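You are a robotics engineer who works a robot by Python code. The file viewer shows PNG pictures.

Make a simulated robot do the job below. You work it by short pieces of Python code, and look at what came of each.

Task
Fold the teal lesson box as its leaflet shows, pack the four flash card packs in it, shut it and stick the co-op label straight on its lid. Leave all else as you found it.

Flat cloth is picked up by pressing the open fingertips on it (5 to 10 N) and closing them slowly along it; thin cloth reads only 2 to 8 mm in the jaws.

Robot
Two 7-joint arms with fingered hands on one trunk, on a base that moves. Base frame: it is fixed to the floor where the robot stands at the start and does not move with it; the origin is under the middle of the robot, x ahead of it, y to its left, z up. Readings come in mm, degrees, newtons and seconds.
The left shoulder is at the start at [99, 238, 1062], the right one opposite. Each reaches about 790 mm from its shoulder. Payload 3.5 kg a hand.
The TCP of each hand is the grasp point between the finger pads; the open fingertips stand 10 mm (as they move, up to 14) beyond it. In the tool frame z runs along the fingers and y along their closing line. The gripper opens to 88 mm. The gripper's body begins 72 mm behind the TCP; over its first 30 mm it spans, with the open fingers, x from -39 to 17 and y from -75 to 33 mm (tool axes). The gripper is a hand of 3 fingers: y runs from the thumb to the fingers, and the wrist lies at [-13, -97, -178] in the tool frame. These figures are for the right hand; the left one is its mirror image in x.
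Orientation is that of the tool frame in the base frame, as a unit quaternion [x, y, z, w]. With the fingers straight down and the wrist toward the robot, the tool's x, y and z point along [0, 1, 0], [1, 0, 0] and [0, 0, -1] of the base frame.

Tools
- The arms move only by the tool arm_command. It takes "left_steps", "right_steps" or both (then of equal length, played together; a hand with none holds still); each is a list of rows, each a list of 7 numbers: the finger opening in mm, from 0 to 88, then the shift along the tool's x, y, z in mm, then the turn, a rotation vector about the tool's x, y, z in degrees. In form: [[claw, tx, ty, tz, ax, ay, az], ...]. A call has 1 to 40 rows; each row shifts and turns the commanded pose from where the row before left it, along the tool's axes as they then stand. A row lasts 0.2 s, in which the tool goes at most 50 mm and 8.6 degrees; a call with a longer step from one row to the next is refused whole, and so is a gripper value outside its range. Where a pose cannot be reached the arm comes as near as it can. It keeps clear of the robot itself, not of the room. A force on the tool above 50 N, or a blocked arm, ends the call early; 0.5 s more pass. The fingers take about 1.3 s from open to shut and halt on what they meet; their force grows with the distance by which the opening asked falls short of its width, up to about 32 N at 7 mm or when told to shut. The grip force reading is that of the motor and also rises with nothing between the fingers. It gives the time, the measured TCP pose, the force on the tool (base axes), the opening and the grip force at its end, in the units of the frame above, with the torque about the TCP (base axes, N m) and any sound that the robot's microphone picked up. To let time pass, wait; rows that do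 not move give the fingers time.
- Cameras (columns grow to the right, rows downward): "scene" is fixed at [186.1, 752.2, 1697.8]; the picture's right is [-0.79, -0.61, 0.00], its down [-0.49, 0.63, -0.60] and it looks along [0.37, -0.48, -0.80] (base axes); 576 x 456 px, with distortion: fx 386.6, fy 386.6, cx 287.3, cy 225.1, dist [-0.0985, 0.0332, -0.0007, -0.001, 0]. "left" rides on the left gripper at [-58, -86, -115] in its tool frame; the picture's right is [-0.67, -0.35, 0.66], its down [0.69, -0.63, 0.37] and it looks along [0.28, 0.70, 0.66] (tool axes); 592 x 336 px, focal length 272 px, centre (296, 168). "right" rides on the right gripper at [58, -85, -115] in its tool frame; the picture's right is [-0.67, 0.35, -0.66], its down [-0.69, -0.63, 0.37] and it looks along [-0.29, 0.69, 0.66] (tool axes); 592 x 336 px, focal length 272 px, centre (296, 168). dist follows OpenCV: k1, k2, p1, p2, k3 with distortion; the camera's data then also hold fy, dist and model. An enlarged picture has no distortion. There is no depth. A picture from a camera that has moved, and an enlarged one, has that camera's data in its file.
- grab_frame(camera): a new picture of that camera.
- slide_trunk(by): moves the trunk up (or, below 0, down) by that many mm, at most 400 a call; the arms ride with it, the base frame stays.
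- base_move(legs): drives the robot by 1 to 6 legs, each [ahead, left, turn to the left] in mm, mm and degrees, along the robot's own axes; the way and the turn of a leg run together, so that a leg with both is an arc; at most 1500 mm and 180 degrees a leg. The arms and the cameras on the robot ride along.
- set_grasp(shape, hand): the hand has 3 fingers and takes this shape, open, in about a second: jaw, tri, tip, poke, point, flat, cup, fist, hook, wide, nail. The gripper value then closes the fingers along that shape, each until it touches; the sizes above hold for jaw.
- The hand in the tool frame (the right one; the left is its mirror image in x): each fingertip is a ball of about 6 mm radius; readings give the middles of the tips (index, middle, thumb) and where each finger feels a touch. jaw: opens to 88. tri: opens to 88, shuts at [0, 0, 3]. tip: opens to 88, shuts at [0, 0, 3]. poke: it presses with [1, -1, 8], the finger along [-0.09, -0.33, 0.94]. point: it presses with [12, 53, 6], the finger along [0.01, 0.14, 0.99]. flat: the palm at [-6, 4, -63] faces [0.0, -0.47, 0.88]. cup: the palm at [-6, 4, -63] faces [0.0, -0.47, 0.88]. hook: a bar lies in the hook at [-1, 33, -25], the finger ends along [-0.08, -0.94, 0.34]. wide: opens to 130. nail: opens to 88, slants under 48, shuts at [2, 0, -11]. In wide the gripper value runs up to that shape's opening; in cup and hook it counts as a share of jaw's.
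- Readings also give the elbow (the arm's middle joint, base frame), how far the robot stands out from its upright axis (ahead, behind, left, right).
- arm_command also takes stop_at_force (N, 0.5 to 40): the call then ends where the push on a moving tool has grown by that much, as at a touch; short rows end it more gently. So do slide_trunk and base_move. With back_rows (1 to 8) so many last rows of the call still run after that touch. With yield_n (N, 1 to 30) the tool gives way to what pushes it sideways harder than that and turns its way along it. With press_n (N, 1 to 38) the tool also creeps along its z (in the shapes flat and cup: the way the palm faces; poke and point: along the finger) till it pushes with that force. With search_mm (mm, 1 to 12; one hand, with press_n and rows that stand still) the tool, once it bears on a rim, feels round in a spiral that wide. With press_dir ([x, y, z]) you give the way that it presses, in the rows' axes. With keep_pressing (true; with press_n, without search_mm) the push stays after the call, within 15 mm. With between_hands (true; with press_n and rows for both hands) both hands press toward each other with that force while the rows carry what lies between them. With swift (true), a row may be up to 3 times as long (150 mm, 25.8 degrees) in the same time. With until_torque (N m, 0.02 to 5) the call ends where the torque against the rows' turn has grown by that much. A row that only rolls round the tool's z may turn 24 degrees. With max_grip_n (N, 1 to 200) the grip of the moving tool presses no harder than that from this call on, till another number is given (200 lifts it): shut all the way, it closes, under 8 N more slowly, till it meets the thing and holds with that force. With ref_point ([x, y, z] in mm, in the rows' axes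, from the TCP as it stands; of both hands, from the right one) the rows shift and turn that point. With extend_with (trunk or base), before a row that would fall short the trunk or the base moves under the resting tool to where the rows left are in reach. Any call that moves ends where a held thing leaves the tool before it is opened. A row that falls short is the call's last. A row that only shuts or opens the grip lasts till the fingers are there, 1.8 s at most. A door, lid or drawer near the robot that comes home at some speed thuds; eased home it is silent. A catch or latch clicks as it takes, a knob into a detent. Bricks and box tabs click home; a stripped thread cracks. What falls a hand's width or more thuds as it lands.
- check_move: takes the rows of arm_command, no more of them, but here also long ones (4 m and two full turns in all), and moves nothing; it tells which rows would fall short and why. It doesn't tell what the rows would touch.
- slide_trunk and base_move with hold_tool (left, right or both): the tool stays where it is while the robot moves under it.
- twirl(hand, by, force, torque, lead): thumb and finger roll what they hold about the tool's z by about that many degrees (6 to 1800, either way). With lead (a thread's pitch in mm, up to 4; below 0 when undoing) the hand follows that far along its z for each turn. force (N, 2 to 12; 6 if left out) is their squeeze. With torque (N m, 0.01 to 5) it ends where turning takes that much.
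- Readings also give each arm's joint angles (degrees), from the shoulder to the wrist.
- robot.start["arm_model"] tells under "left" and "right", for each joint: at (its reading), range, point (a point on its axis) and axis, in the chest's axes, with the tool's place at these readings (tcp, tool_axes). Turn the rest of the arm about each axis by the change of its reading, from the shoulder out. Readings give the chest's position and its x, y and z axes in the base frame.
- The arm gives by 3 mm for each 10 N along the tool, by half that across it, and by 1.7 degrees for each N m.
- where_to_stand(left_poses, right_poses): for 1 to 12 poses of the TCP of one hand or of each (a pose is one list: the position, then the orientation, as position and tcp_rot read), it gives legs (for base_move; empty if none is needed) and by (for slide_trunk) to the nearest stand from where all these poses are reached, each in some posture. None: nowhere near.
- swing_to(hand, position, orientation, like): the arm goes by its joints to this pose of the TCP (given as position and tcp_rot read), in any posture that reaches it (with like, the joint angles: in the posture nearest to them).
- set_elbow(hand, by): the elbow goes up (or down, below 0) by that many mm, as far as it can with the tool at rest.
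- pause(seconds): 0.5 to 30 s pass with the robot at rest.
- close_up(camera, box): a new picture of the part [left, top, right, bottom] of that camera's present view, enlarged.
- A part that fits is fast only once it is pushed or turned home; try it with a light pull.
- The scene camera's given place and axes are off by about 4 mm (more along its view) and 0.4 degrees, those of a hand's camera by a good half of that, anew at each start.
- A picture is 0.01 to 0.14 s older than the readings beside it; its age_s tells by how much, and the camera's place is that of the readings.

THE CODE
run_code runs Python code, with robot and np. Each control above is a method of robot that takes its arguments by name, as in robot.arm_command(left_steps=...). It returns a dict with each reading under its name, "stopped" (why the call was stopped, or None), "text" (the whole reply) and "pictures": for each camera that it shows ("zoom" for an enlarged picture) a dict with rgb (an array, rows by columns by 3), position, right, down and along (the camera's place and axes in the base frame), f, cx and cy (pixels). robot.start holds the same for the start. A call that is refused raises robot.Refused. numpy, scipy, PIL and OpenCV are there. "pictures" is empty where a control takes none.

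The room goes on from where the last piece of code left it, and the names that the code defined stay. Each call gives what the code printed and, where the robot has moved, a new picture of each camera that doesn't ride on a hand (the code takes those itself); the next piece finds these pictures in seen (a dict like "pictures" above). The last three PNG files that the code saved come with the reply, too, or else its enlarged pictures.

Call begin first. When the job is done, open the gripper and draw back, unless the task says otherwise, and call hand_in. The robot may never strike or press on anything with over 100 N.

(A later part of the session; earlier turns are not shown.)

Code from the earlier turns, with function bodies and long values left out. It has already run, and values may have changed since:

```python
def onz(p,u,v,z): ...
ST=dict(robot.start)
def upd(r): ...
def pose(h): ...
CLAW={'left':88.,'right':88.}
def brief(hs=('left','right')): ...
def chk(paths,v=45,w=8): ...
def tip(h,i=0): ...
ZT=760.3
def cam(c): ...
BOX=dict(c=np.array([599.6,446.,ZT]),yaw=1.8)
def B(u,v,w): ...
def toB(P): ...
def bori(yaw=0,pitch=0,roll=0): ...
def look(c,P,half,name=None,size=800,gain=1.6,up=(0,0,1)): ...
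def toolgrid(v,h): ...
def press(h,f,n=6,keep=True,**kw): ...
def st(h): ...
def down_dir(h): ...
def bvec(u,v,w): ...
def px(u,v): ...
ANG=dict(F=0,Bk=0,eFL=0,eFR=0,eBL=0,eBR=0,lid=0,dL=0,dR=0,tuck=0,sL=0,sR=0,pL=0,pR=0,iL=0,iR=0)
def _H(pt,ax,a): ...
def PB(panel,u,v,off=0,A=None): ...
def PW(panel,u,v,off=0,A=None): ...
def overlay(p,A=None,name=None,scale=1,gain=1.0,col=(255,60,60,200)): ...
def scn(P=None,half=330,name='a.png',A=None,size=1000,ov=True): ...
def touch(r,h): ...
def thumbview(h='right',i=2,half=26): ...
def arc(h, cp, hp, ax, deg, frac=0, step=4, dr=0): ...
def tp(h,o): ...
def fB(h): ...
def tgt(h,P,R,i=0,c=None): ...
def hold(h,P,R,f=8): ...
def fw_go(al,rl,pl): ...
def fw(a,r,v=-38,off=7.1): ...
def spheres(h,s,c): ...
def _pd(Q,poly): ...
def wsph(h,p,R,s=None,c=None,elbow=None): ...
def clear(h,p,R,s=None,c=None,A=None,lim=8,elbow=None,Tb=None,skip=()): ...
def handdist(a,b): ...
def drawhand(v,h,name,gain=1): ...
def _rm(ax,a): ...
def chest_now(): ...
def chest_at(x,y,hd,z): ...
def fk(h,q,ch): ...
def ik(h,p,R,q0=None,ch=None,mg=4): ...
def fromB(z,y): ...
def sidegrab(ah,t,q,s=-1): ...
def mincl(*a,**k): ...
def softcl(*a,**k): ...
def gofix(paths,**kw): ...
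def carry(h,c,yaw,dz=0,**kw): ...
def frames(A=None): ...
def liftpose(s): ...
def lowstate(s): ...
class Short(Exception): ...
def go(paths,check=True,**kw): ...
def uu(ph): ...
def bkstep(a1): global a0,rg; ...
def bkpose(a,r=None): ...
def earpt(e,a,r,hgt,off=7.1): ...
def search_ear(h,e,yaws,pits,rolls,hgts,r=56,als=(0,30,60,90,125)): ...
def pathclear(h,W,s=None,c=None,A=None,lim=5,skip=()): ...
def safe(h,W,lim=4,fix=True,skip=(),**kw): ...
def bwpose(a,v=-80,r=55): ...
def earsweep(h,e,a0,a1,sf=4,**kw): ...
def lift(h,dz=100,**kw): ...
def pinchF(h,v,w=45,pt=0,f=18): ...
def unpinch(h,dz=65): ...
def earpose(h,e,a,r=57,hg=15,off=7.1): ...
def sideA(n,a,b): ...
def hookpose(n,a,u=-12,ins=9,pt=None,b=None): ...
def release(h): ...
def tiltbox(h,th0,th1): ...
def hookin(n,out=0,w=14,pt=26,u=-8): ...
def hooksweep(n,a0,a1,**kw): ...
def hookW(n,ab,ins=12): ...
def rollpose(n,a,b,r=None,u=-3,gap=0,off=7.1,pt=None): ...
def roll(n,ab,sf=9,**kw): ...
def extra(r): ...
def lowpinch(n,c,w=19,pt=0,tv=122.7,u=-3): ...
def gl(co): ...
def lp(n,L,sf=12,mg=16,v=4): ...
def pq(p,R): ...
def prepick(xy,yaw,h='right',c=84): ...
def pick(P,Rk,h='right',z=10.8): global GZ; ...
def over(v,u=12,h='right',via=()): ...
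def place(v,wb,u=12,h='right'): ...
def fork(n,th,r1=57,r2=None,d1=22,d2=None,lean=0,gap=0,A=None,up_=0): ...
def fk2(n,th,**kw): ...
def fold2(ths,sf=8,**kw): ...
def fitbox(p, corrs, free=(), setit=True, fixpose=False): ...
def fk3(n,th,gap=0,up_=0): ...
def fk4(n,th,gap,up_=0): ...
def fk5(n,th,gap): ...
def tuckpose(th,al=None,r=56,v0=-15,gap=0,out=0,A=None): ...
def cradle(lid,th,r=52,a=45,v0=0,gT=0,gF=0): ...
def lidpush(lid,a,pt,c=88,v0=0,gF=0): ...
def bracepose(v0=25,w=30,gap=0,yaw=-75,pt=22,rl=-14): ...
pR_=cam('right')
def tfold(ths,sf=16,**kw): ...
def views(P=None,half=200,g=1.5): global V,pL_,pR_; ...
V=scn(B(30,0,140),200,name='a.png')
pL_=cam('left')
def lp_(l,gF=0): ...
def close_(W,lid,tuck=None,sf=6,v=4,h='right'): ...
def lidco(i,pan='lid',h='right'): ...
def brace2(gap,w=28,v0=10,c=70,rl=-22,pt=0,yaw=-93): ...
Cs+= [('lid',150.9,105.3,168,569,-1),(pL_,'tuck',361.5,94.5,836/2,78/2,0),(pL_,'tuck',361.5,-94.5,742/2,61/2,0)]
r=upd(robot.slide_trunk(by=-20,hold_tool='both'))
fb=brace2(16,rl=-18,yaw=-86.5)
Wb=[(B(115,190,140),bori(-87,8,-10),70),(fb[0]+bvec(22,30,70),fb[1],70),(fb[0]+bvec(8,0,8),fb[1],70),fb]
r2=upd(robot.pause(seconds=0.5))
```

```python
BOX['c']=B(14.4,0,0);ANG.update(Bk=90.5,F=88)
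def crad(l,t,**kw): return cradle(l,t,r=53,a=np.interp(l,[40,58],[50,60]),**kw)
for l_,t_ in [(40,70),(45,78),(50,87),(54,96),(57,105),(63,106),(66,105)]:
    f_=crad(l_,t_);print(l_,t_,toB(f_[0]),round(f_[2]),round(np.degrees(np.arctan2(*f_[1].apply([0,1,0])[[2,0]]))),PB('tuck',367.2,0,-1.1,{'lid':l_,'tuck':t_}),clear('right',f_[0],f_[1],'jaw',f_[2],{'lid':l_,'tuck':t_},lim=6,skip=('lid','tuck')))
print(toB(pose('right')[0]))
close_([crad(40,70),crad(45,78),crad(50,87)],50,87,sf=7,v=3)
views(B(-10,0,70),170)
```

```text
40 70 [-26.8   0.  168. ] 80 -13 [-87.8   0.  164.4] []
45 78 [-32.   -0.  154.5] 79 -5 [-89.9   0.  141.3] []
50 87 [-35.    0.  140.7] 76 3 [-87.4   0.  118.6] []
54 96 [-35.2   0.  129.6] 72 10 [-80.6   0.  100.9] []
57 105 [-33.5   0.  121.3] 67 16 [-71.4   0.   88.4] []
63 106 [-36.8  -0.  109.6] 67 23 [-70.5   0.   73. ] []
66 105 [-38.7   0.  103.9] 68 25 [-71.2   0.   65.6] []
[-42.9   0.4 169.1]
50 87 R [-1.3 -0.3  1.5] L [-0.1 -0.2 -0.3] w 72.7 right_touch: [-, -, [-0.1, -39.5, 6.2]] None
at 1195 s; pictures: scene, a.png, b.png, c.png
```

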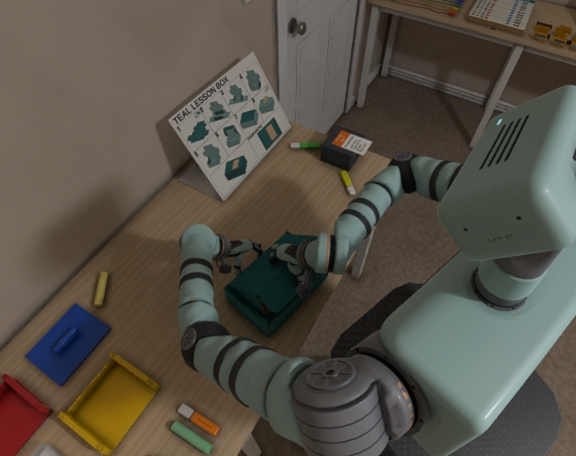

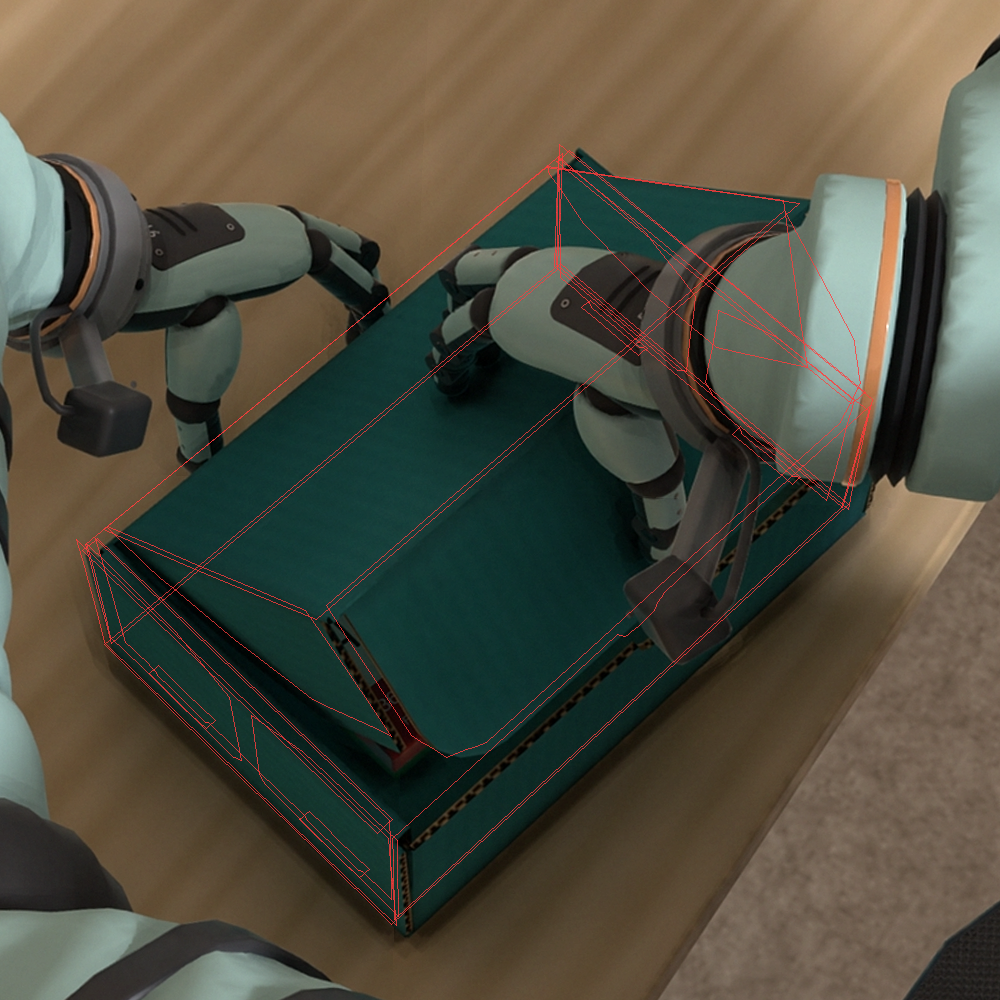

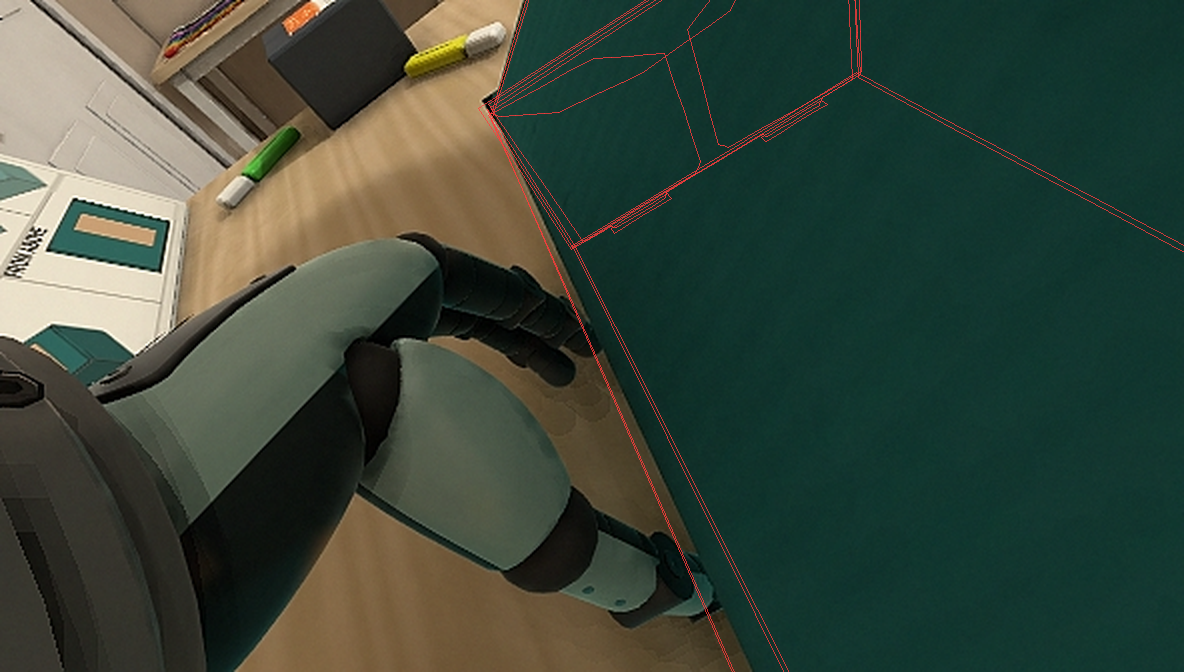

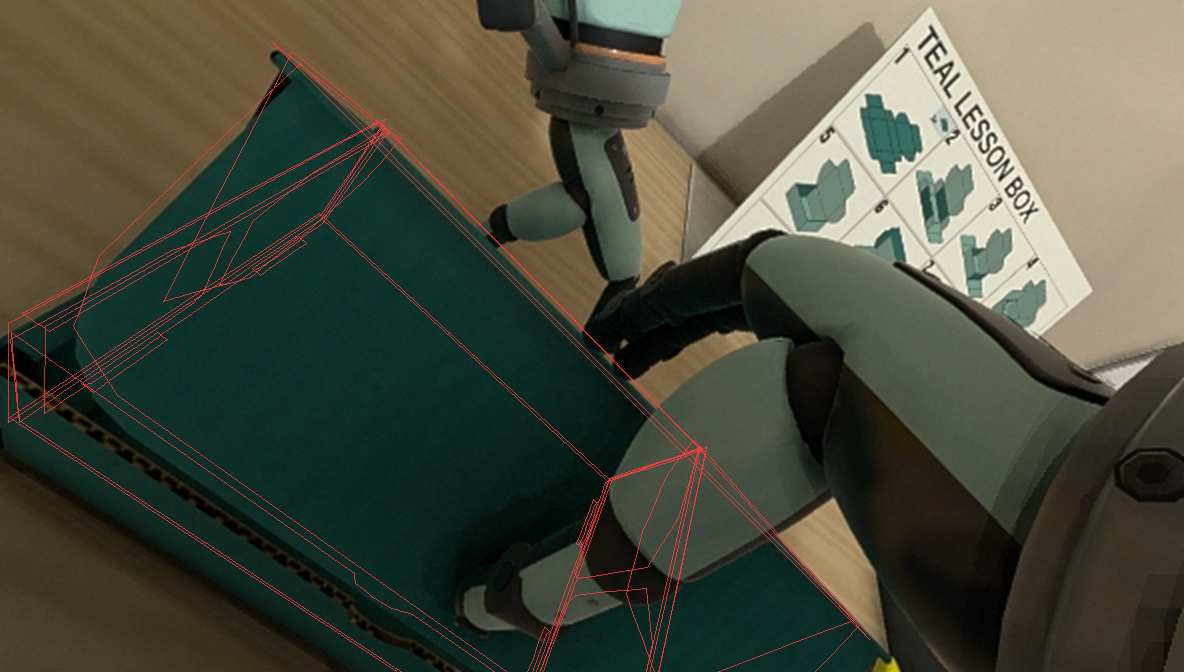

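```python
close_([crad(53,95),crad(56,103)],56,103,sf=7,v=3)
print(ST['right_fingertips'],ST['left_fingertips'])
views(B(-10,0,70),170)
```

```text
56 103 R [-1.5  0.1  2.6] L [ 0.9 -0.5  0. ] w 62.6 right_touch: [[4.6, 34.4, 6.5], [-8.5, 33.3, 5.8], [-0.1, -36.3, 5.7]] left_touch: [-, -, [-5.3, -41.9, 4.0]]
[[4.9, 37.4, 2.7], [-9.4, 38.2, 2.9], [0.2, -39.1, 1.7]] [[-5.2, 40.7, 4.1], [8.5, 41.0, 3.8], [0.7, -42.8, 3.3]]
at 1197 s; pictures: scene, a.png, b.png, c.png
```

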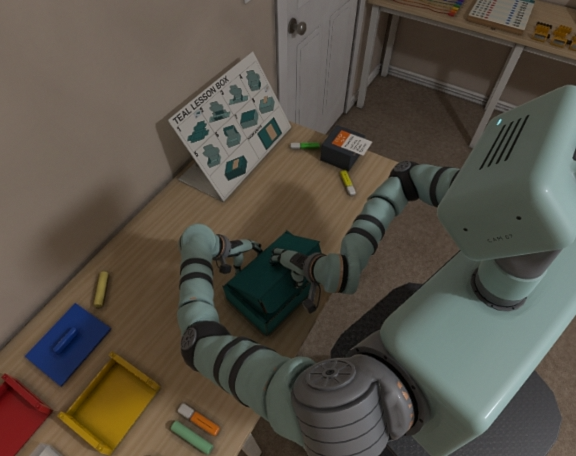

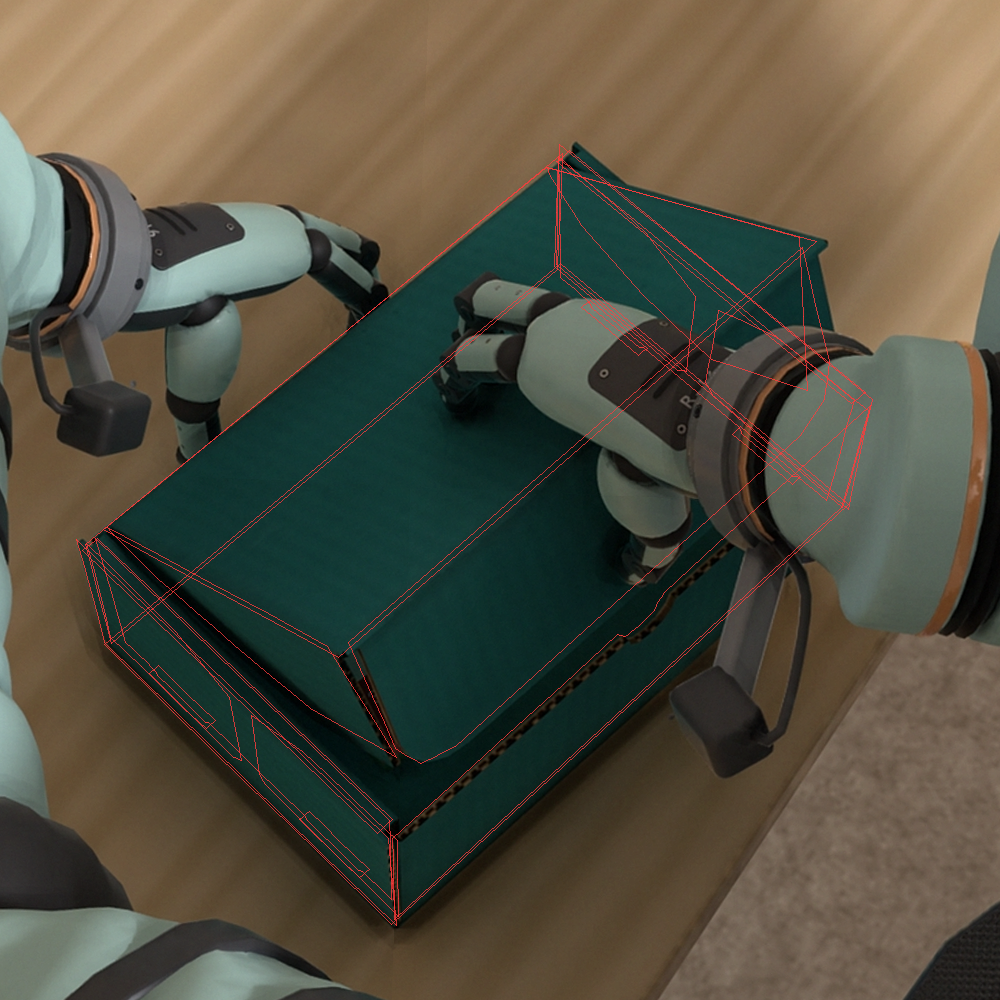

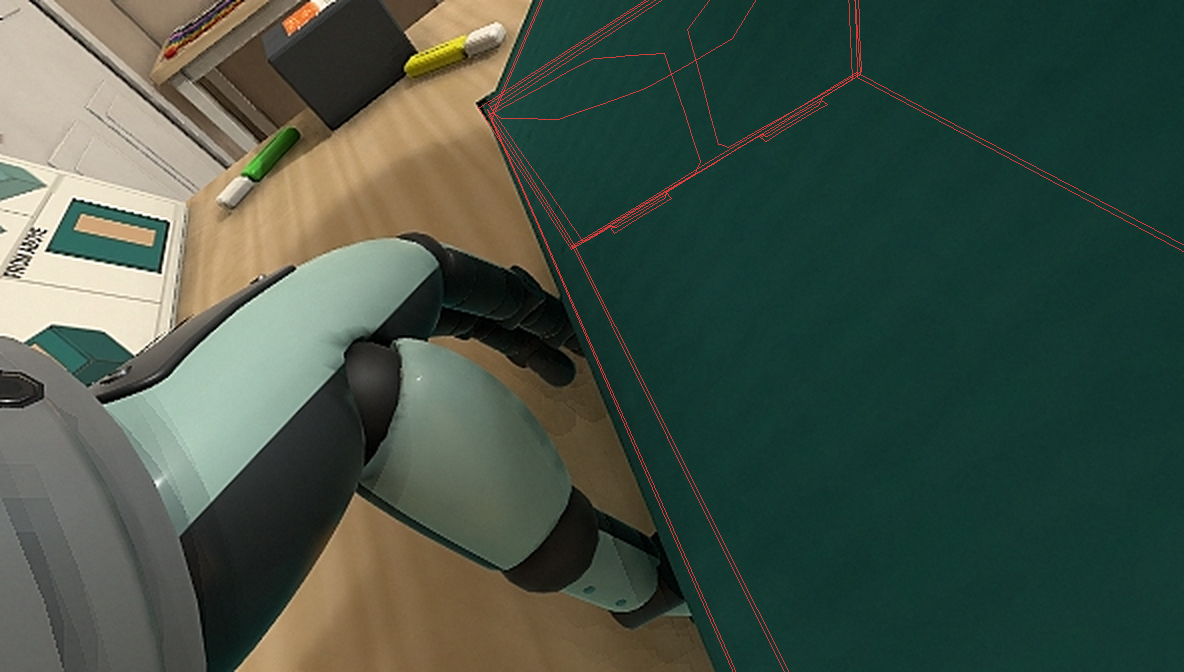

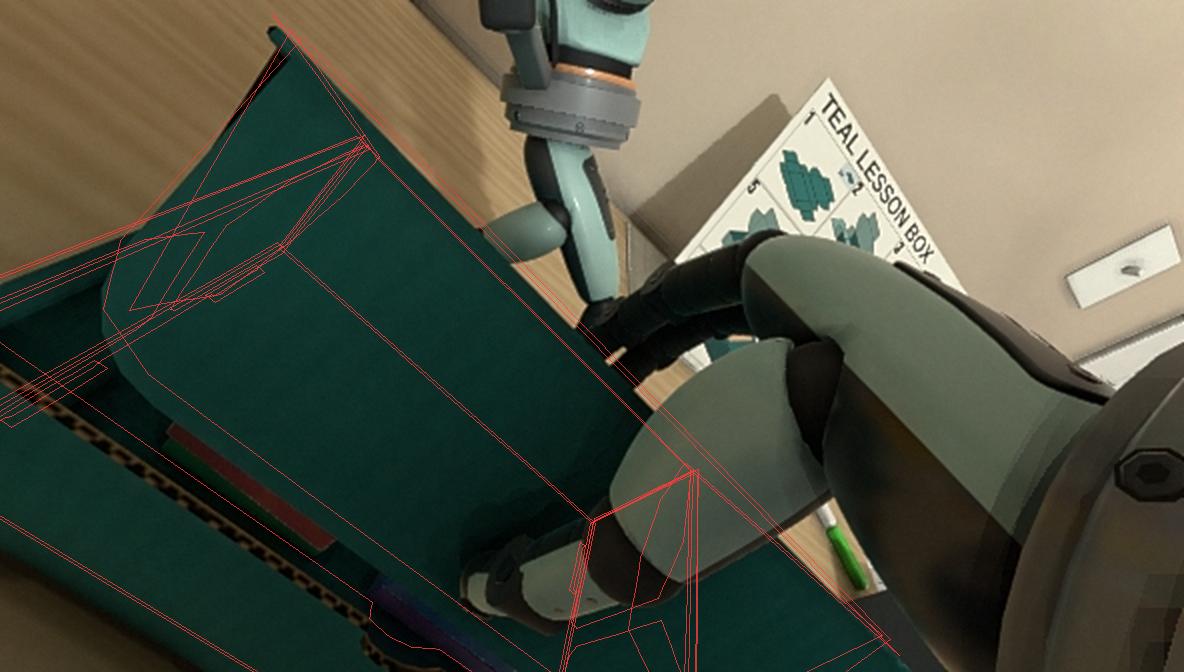

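```python
v1=look('scene',B(-75,60,84),40,name='a.png',size=800,gain=3)
v2=look('right',B(-75,60,84),35,name='b.png',size=800,gain=3)
print(toB(v1['position']),toB(v2['position']))
```

```text
[-349.7  336.4  939.5] [-144.8   57.4  211.3]
at 1197 s; pictures: a.png, b.png
```

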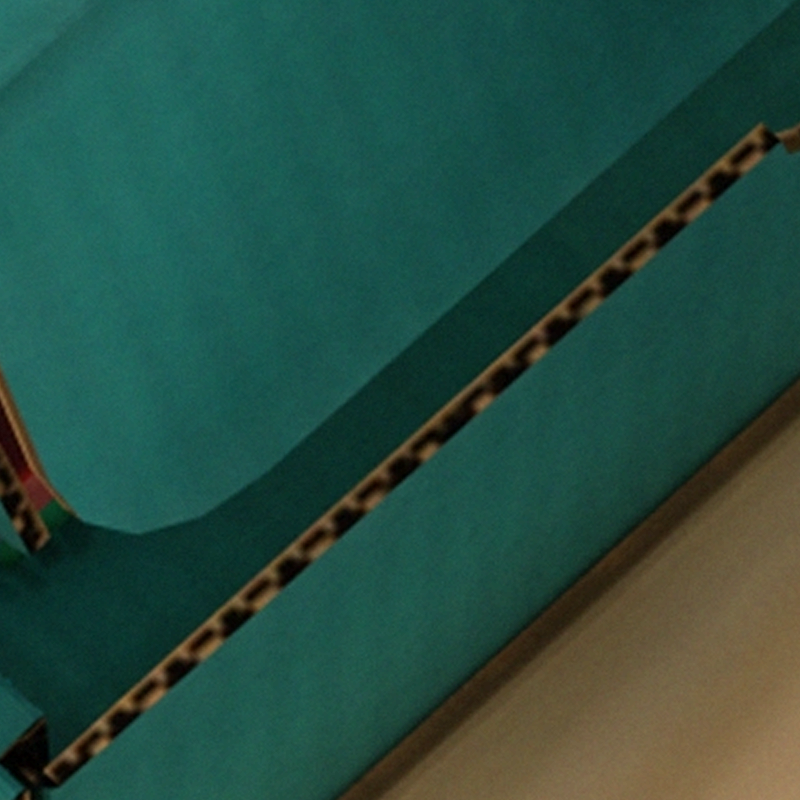

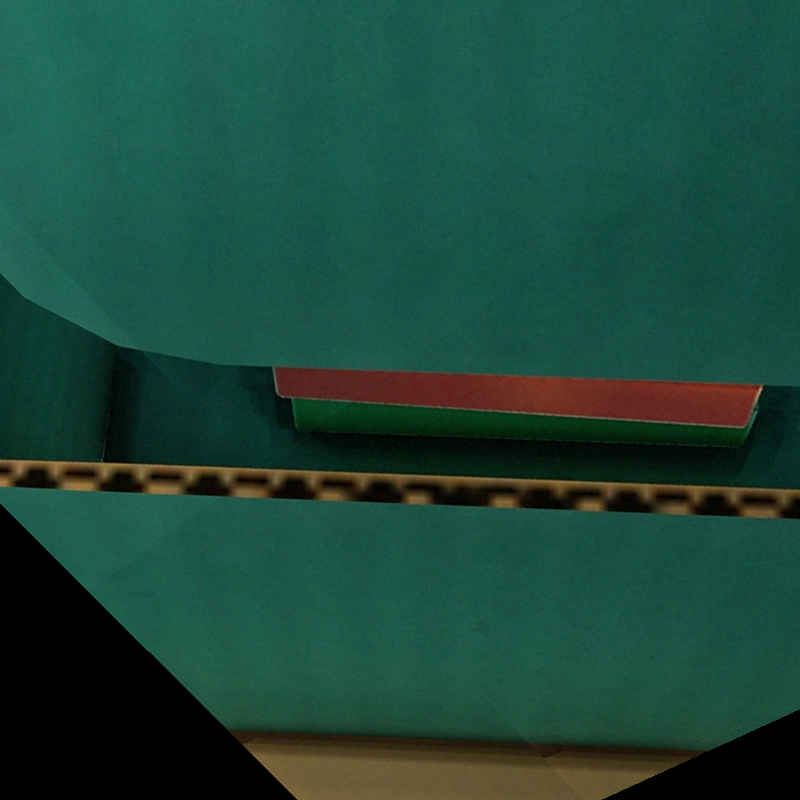

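```python
def edge_uw(pk):
    A_=[];b_=[]
    for v_,px in pk:
        o=toB(v_['position']);q=toB(onz(v_,*px,ZT+78));d=(q-o)[[0,2]];n_=np.array([d[1],-d[0]])/np.linalg.norm(d);A_.append(n_);b_.append(n_@o[[0,2]])
    return np.linalg.solve(np.array(A_),np.array(b_))
for v_,a_,b_ in ((v1,(400,355),(447,409)),(v2,(400,371),(400,473))):
    print(toB(onz(v_,*a_,ZT+77.6)),toB(onz(v_,*b_,ZT+77.6)))
print(edge_uw([(v1,(400,355)),(v2,(400,371))]),edge_uw([(v1,(447,409)),(v2,(400,473))]))
print([lidco(i) for i in (0,1)],lidco(2,'tuck'))
```

```text
[-69.4  54.4  77.6] [-77.   55.3  77.6]
[-68.4  60.2  77.6] [-79.   59.9  77.6]
[-70.7  81.7] [-73.5  66.5]
[array([-58. ,   3.7,  -6.7]), array([-58.7, -10.6,  -7.1])] [49.8 -0.8 -5. ]
at 1197 s; pictures: none, as the robot has not moved
```

```python
close_([crad(58,105),crad(62,105),crad(66,104.5)],66,104,sf=5,v=2)
v1=look('scene',B(-75,60,80),55,name='a.png',size=800,gain=3)
pR_=cam('right'); overlay(pR_,None,'c.png',2,gain=2)
print(toB(tip('right',2)))
```

```text
STOPPED stopped in row 11 (right hand): the force on the tool changed by as much as was asked; the
66 104 R [-1.1  0.3  2.2] L [ 1.  -0.2  0.1] w 68.0 right_touch: [[4.9, 35.5, 7.5], [-9.7, 35.9, 6.1], [1.0, -38.5, 5.2]] left_touch: [-, -, [-4.9, -42.2, 3.3]]
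Traceback (most recent call last):
  File "code181", line 1, in <module>
    close_([crad(58,105),crad(62,105),crad(66,104.5)],66,104,sf=5,v=2)
    ~~~~~~^^^^^^^^^^^^^^^^^^^^^^^^^^^^^^^^^^^^^^^^^^^^^^^^^^^^^^^^^^^^
  File "code169", line 4, in close_
    if r['stopped']: raise Short('force stop')
                     ^^^^^^^^^^^^^^^^^^^^^^^^^
Short: force stop
at 1201 s; pictures: scene
```

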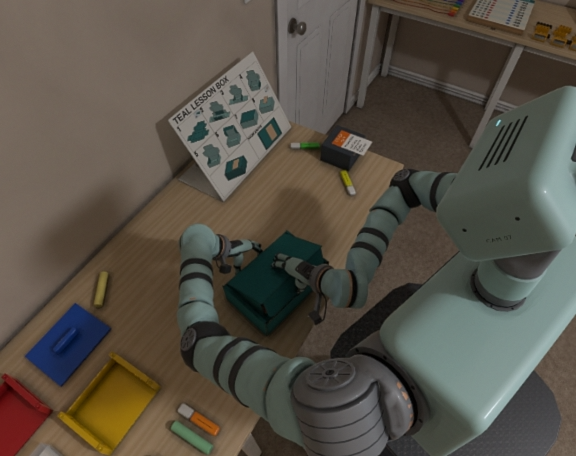

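```python
print(toB(pose('right')[0]),[toB(tip('right',i)) for i in range(3)])
v1=look('scene',B(-75,60,84),50,name='a.png',size=800,gain=3)
v2=look('right',B(-75,30,84),55,name='b.png',size=800,gain=3)
ANG.update(lid=63,tuck=105);V=scn(B(-10,0,70),170,name='c.png')
```

```text
[-36.4   0.5 110.5] [array([  1.8,   5.5, 123.1]), array([  1.9,  -7.4, 122.8]), array([-74.6,   0.8,  91.4])]
at 1201 s; pictures: a.png, b.png, c.png
```

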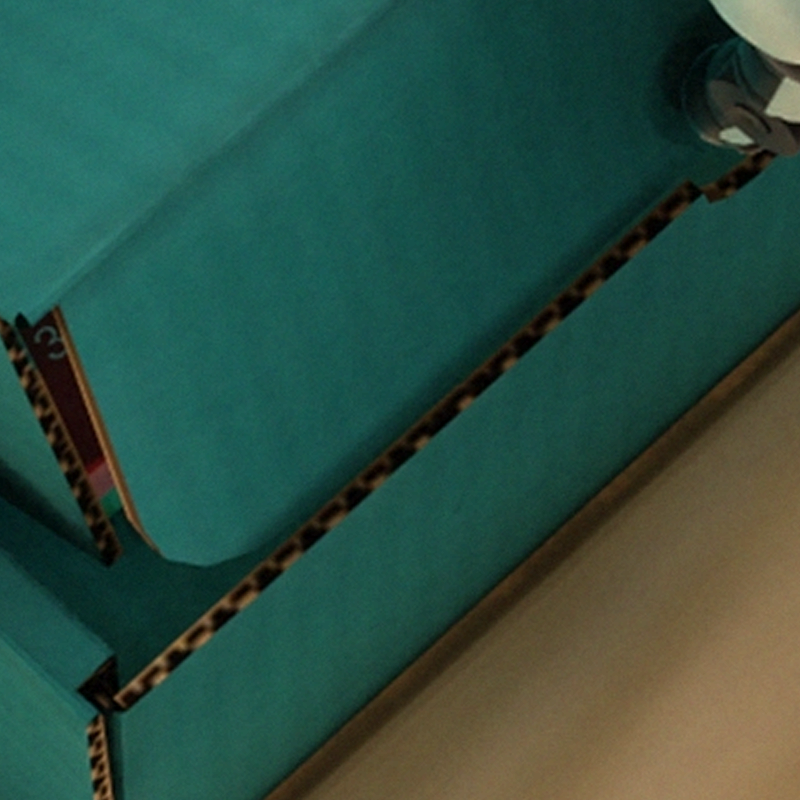

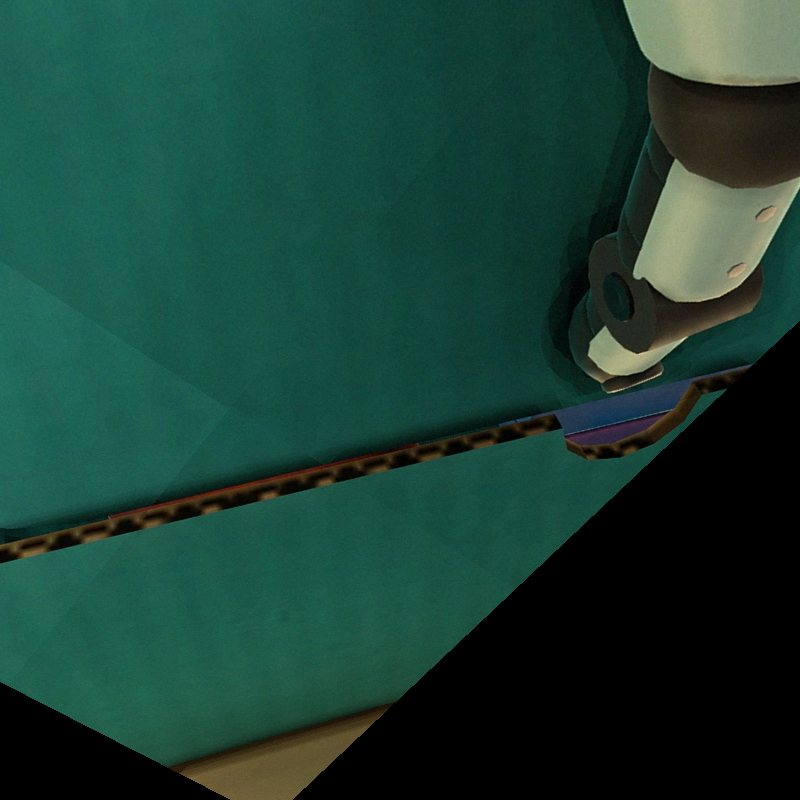

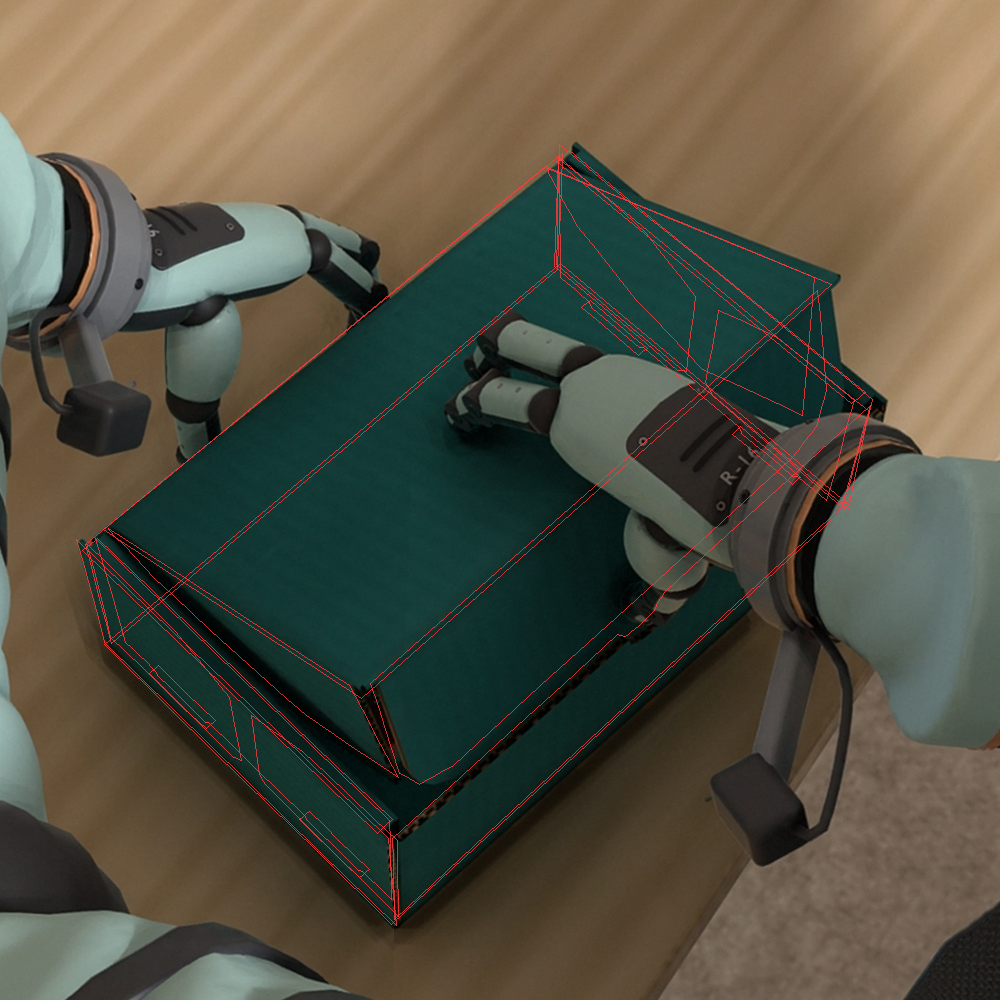

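```python
close_([crad(61,105.5),crad(61,108.5)],61,107,sf=5,v=1.5)
print(toB(pose('right')[0]),[toB(tip('right',i)) for i in range(3)])
v1=look('scene',B(-75,60,84),40,name='a.png',size=800,gain=3)
v2=look('right',B(-75,30,84),55,name='b.png',size=800,gain=3)
```

```text
61 107 R [-0.7  1.2  1.8] L [ 1.  -0.3  0.2] w 64.5 right_touch: [[5.2, 35.3, 7.3], [-9.3, 34.1, 6.5], [1.2, -35.9, 5.1]] left_touch: [-, -, [-5.1, -41.7, 3.6]]
[-35.6  -0.7 113.7] [array([  2.4,   4. , 124.9]), array([  0.8, -10.1, 123.8]), array([-73. ,   0.5,  96.8])]
at 1203 s; pictures: scene, a.png, b.png
```

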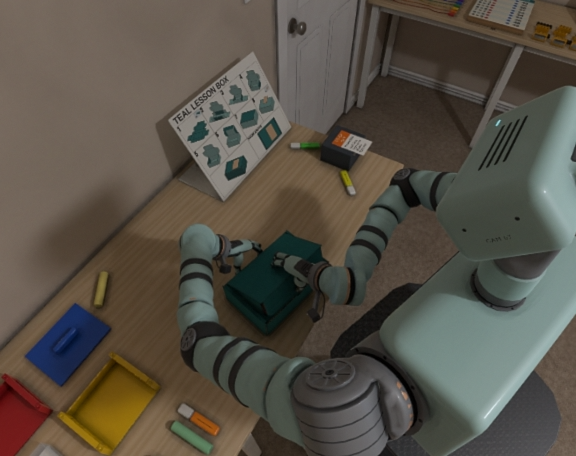

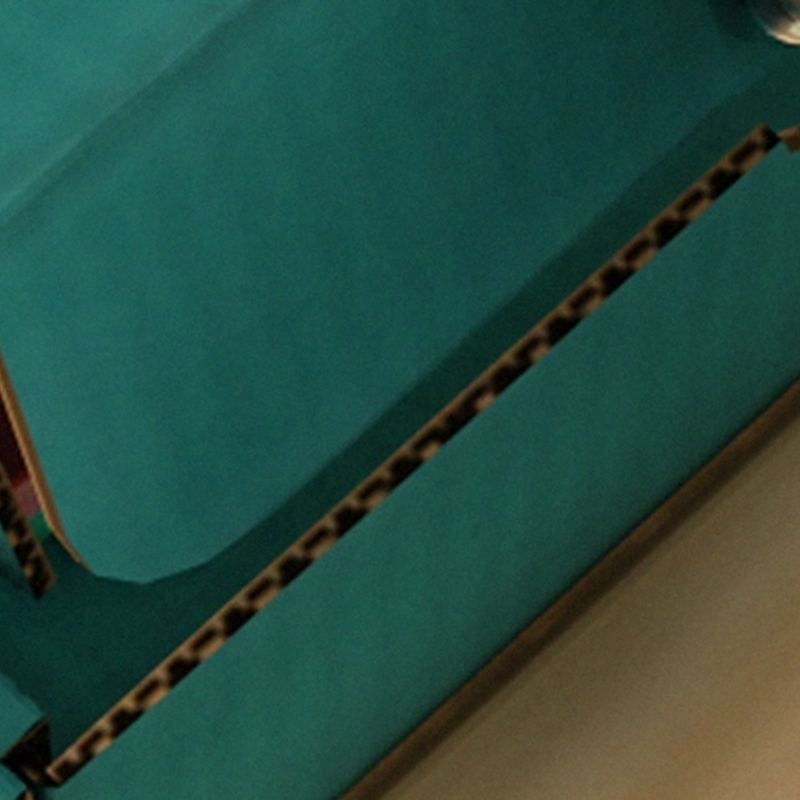

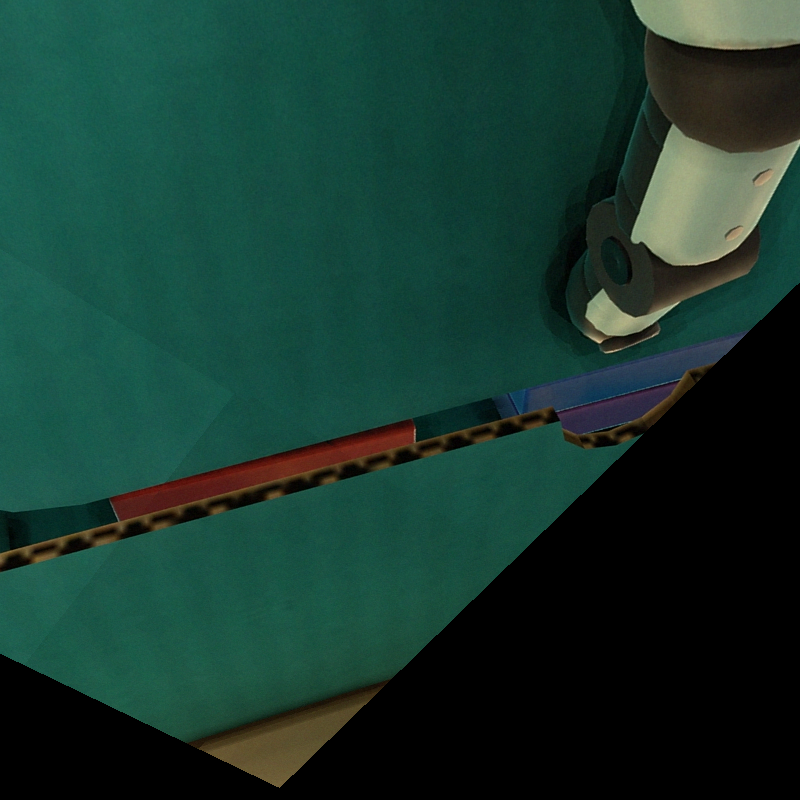

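```python
close_([crad(63.5,109),crad(67,108)],67,106,sf=5,v=1.5)
print(toB(pose('right')[0]),[toB(tip('right',i)) for i in range(3)])
v1=look('scene',B(-75,60,84),55,name='a.png',size=800,gain=3)
v2=look('right',B(-75,30,84),55,name='b.png',size=800,gain=3)
```

```text
67 106 R [-1.5 -0.3  1.6] L [ 0.5 -0.3 -0.1] w 64.1 right_touch: [[4.2, 34.6, 6.2], [-9.3, 34.5, 7.3], [0.3, -37.2, 5.3]] left_touch: [-, -, [-4.9, -45.3, 3.7]]
[-36.6   1.  102.1] [array([  0. ,   5.7, 117.2]), array([ -1.4,  -8. , 116. ]), array([-73. ,   2.6,  81.6])]
at 1206 s; pictures: scene, a.png, b.png
```

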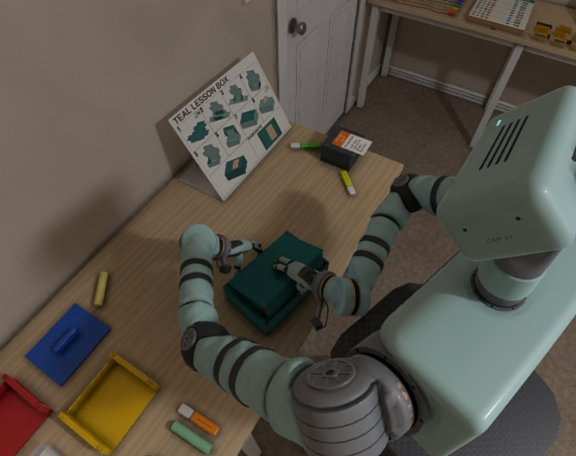

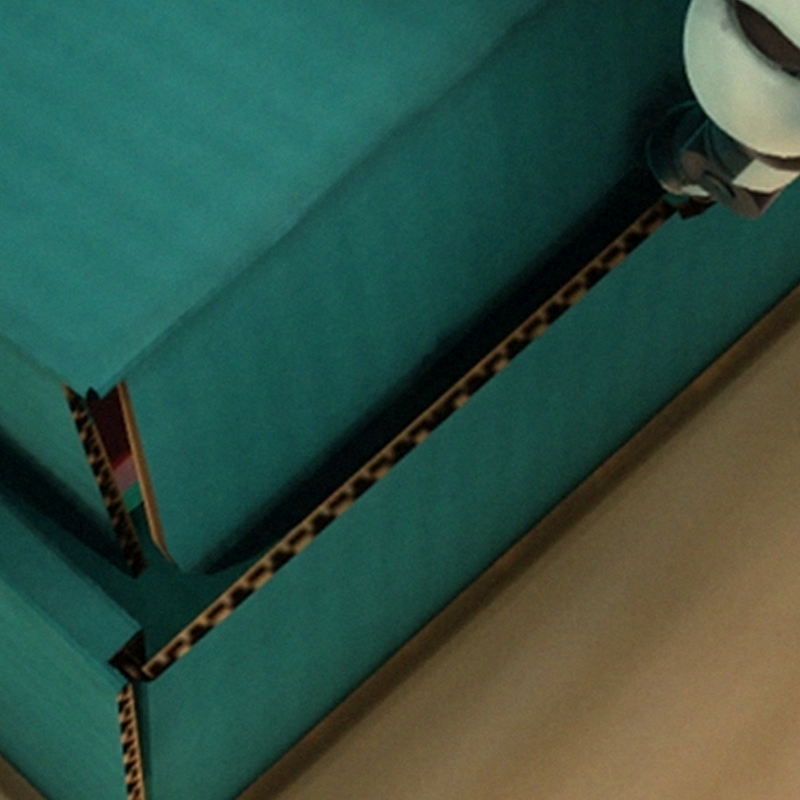

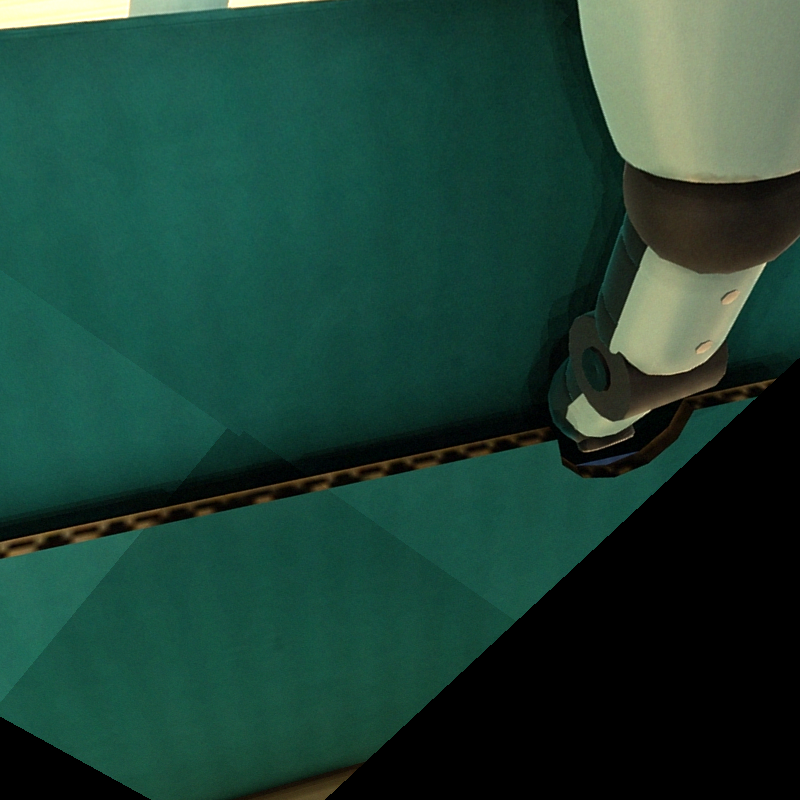

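```python
ANG.update(lid=66.5);print([lidco(i) for i in (0,1)])
close_([lidpush(67,61,22,c=76,gF=-0.5),lidpush(68,61,17,c=88,gF=-0.5)],68,103,sf=6,v=2)
close_([lidpush(73,61,15),lidpush(79,61,13)],79,96,sf=7,v=2.5)
V=scn(B(-10,0,70),170,name='a.png')
v2=look('right',B(-75,30,74),75,name='b.png',size=800,gain=3)
```

```text
[array([-62.2,   5.7,  -7.5]), array([-61.4,  -8. ,  -5.8])]
68 103 R [ 1.8 -0.2  2.6] L [ 0.2 -0.  -0.2] w 81.3 right_touch: [[5.2, 46.5, 5.6], [-9.0, 48.8, 7.7], -] left_touch: [-, -, [-6.1, -41.9, 3.4]]
79 96 R [0.9 0.  1.4] L [-0.1  0.   0.3] w 80.3 right_touch: [[5.4, 37.0, 9.0], -, -] None
at 1214 s; pictures: scene, a.png, b.png
```

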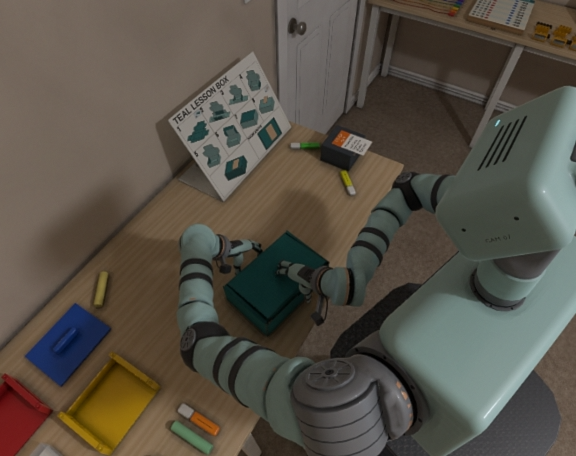

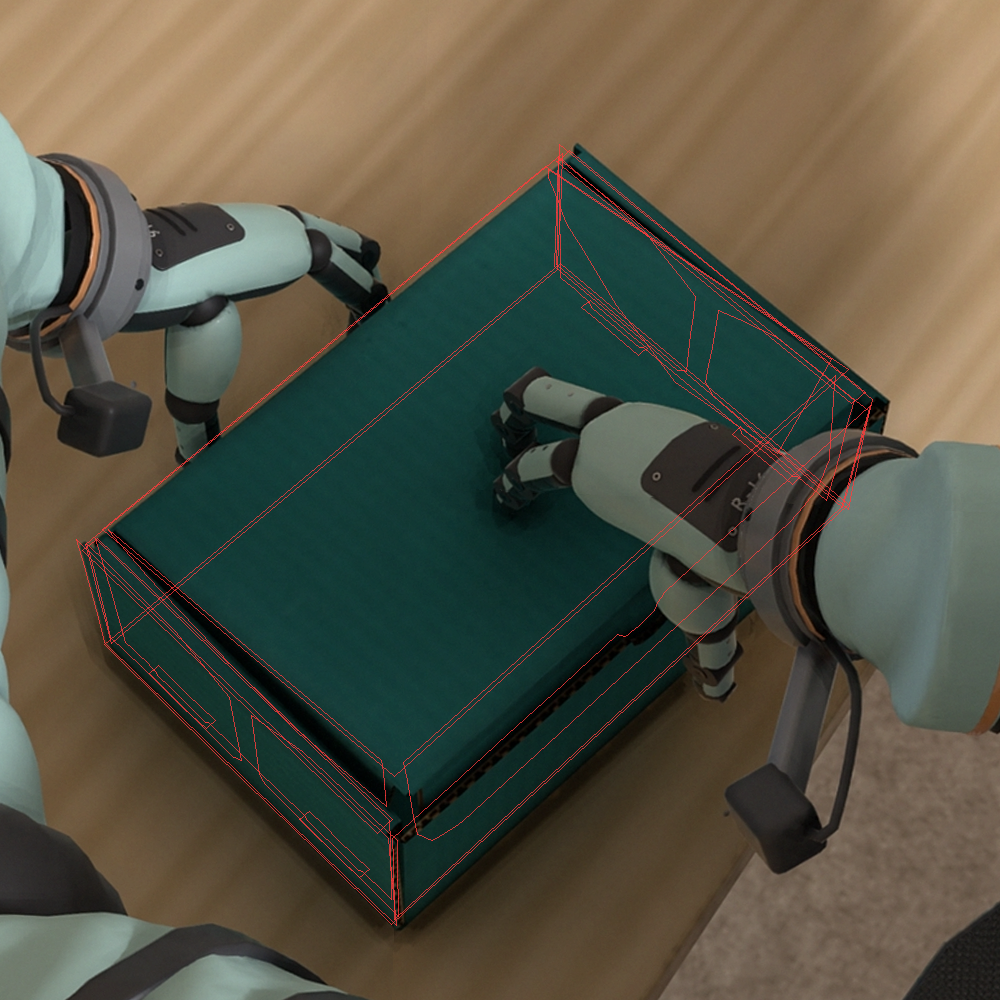

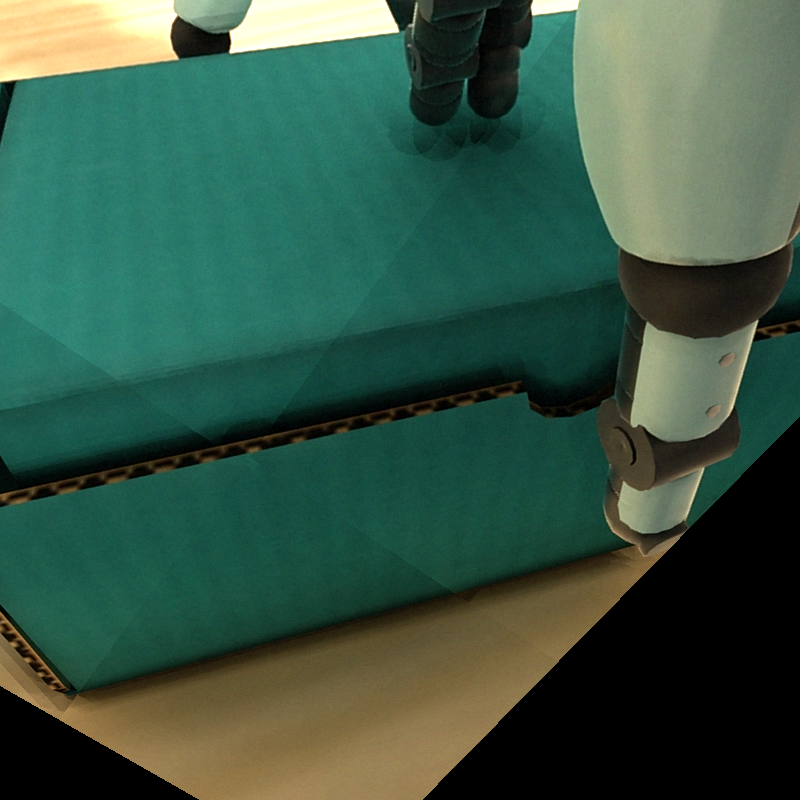

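```python
for l_ in (85,88.5,91):
    try: close_([lidpush(l_,58,13)],l_,91,sf=8,v=1.5)
    except Short: print('stopped'); break
    print([toB(tip('right',i)) for i in range(3)])
V=scn(B(-10,0,70),170,name='a.png')
v2=look('right',B(-75,30,74),75,name='b.png',size=800,gain=3)
```

```text
85 91 R [0.7 0.2 1.7] L [-0.  -0.   0.2] w 80.0 right_touch: [-, [-8.9, 51.9, 9.1], -] None
[array([-12.8,   4.6,  92.5]), array([-11.2,  -9. ,  91.6]), array([-110.6,   -0.2,   70.3])]
88.5 91 R [-0.  -0.4  1.7] L [ 0.1 -0.2  0.3] w 80.3 right_touch: [-, [-8.4, 51.2, 9.6], -] None
[array([-15.6,   4.7,  88. ]), array([-14.9,  -8.7,  86. ]), array([-113.4,   -0.1,   65.6])]
91 91 R [-0.8  0.2  2.4] L [ 0.2  0.1 -0. ] w 80.3 right_touch: [-, [-8.4, 51.9, 10.2], -] None
[array([-16.8,   3.5,  84.2]), array([-14.9, -10.7,  82.3]), array([-114.3,   -1.7,   61. ])]
at 1224 s; pictures: scene, a.png, b.png
```

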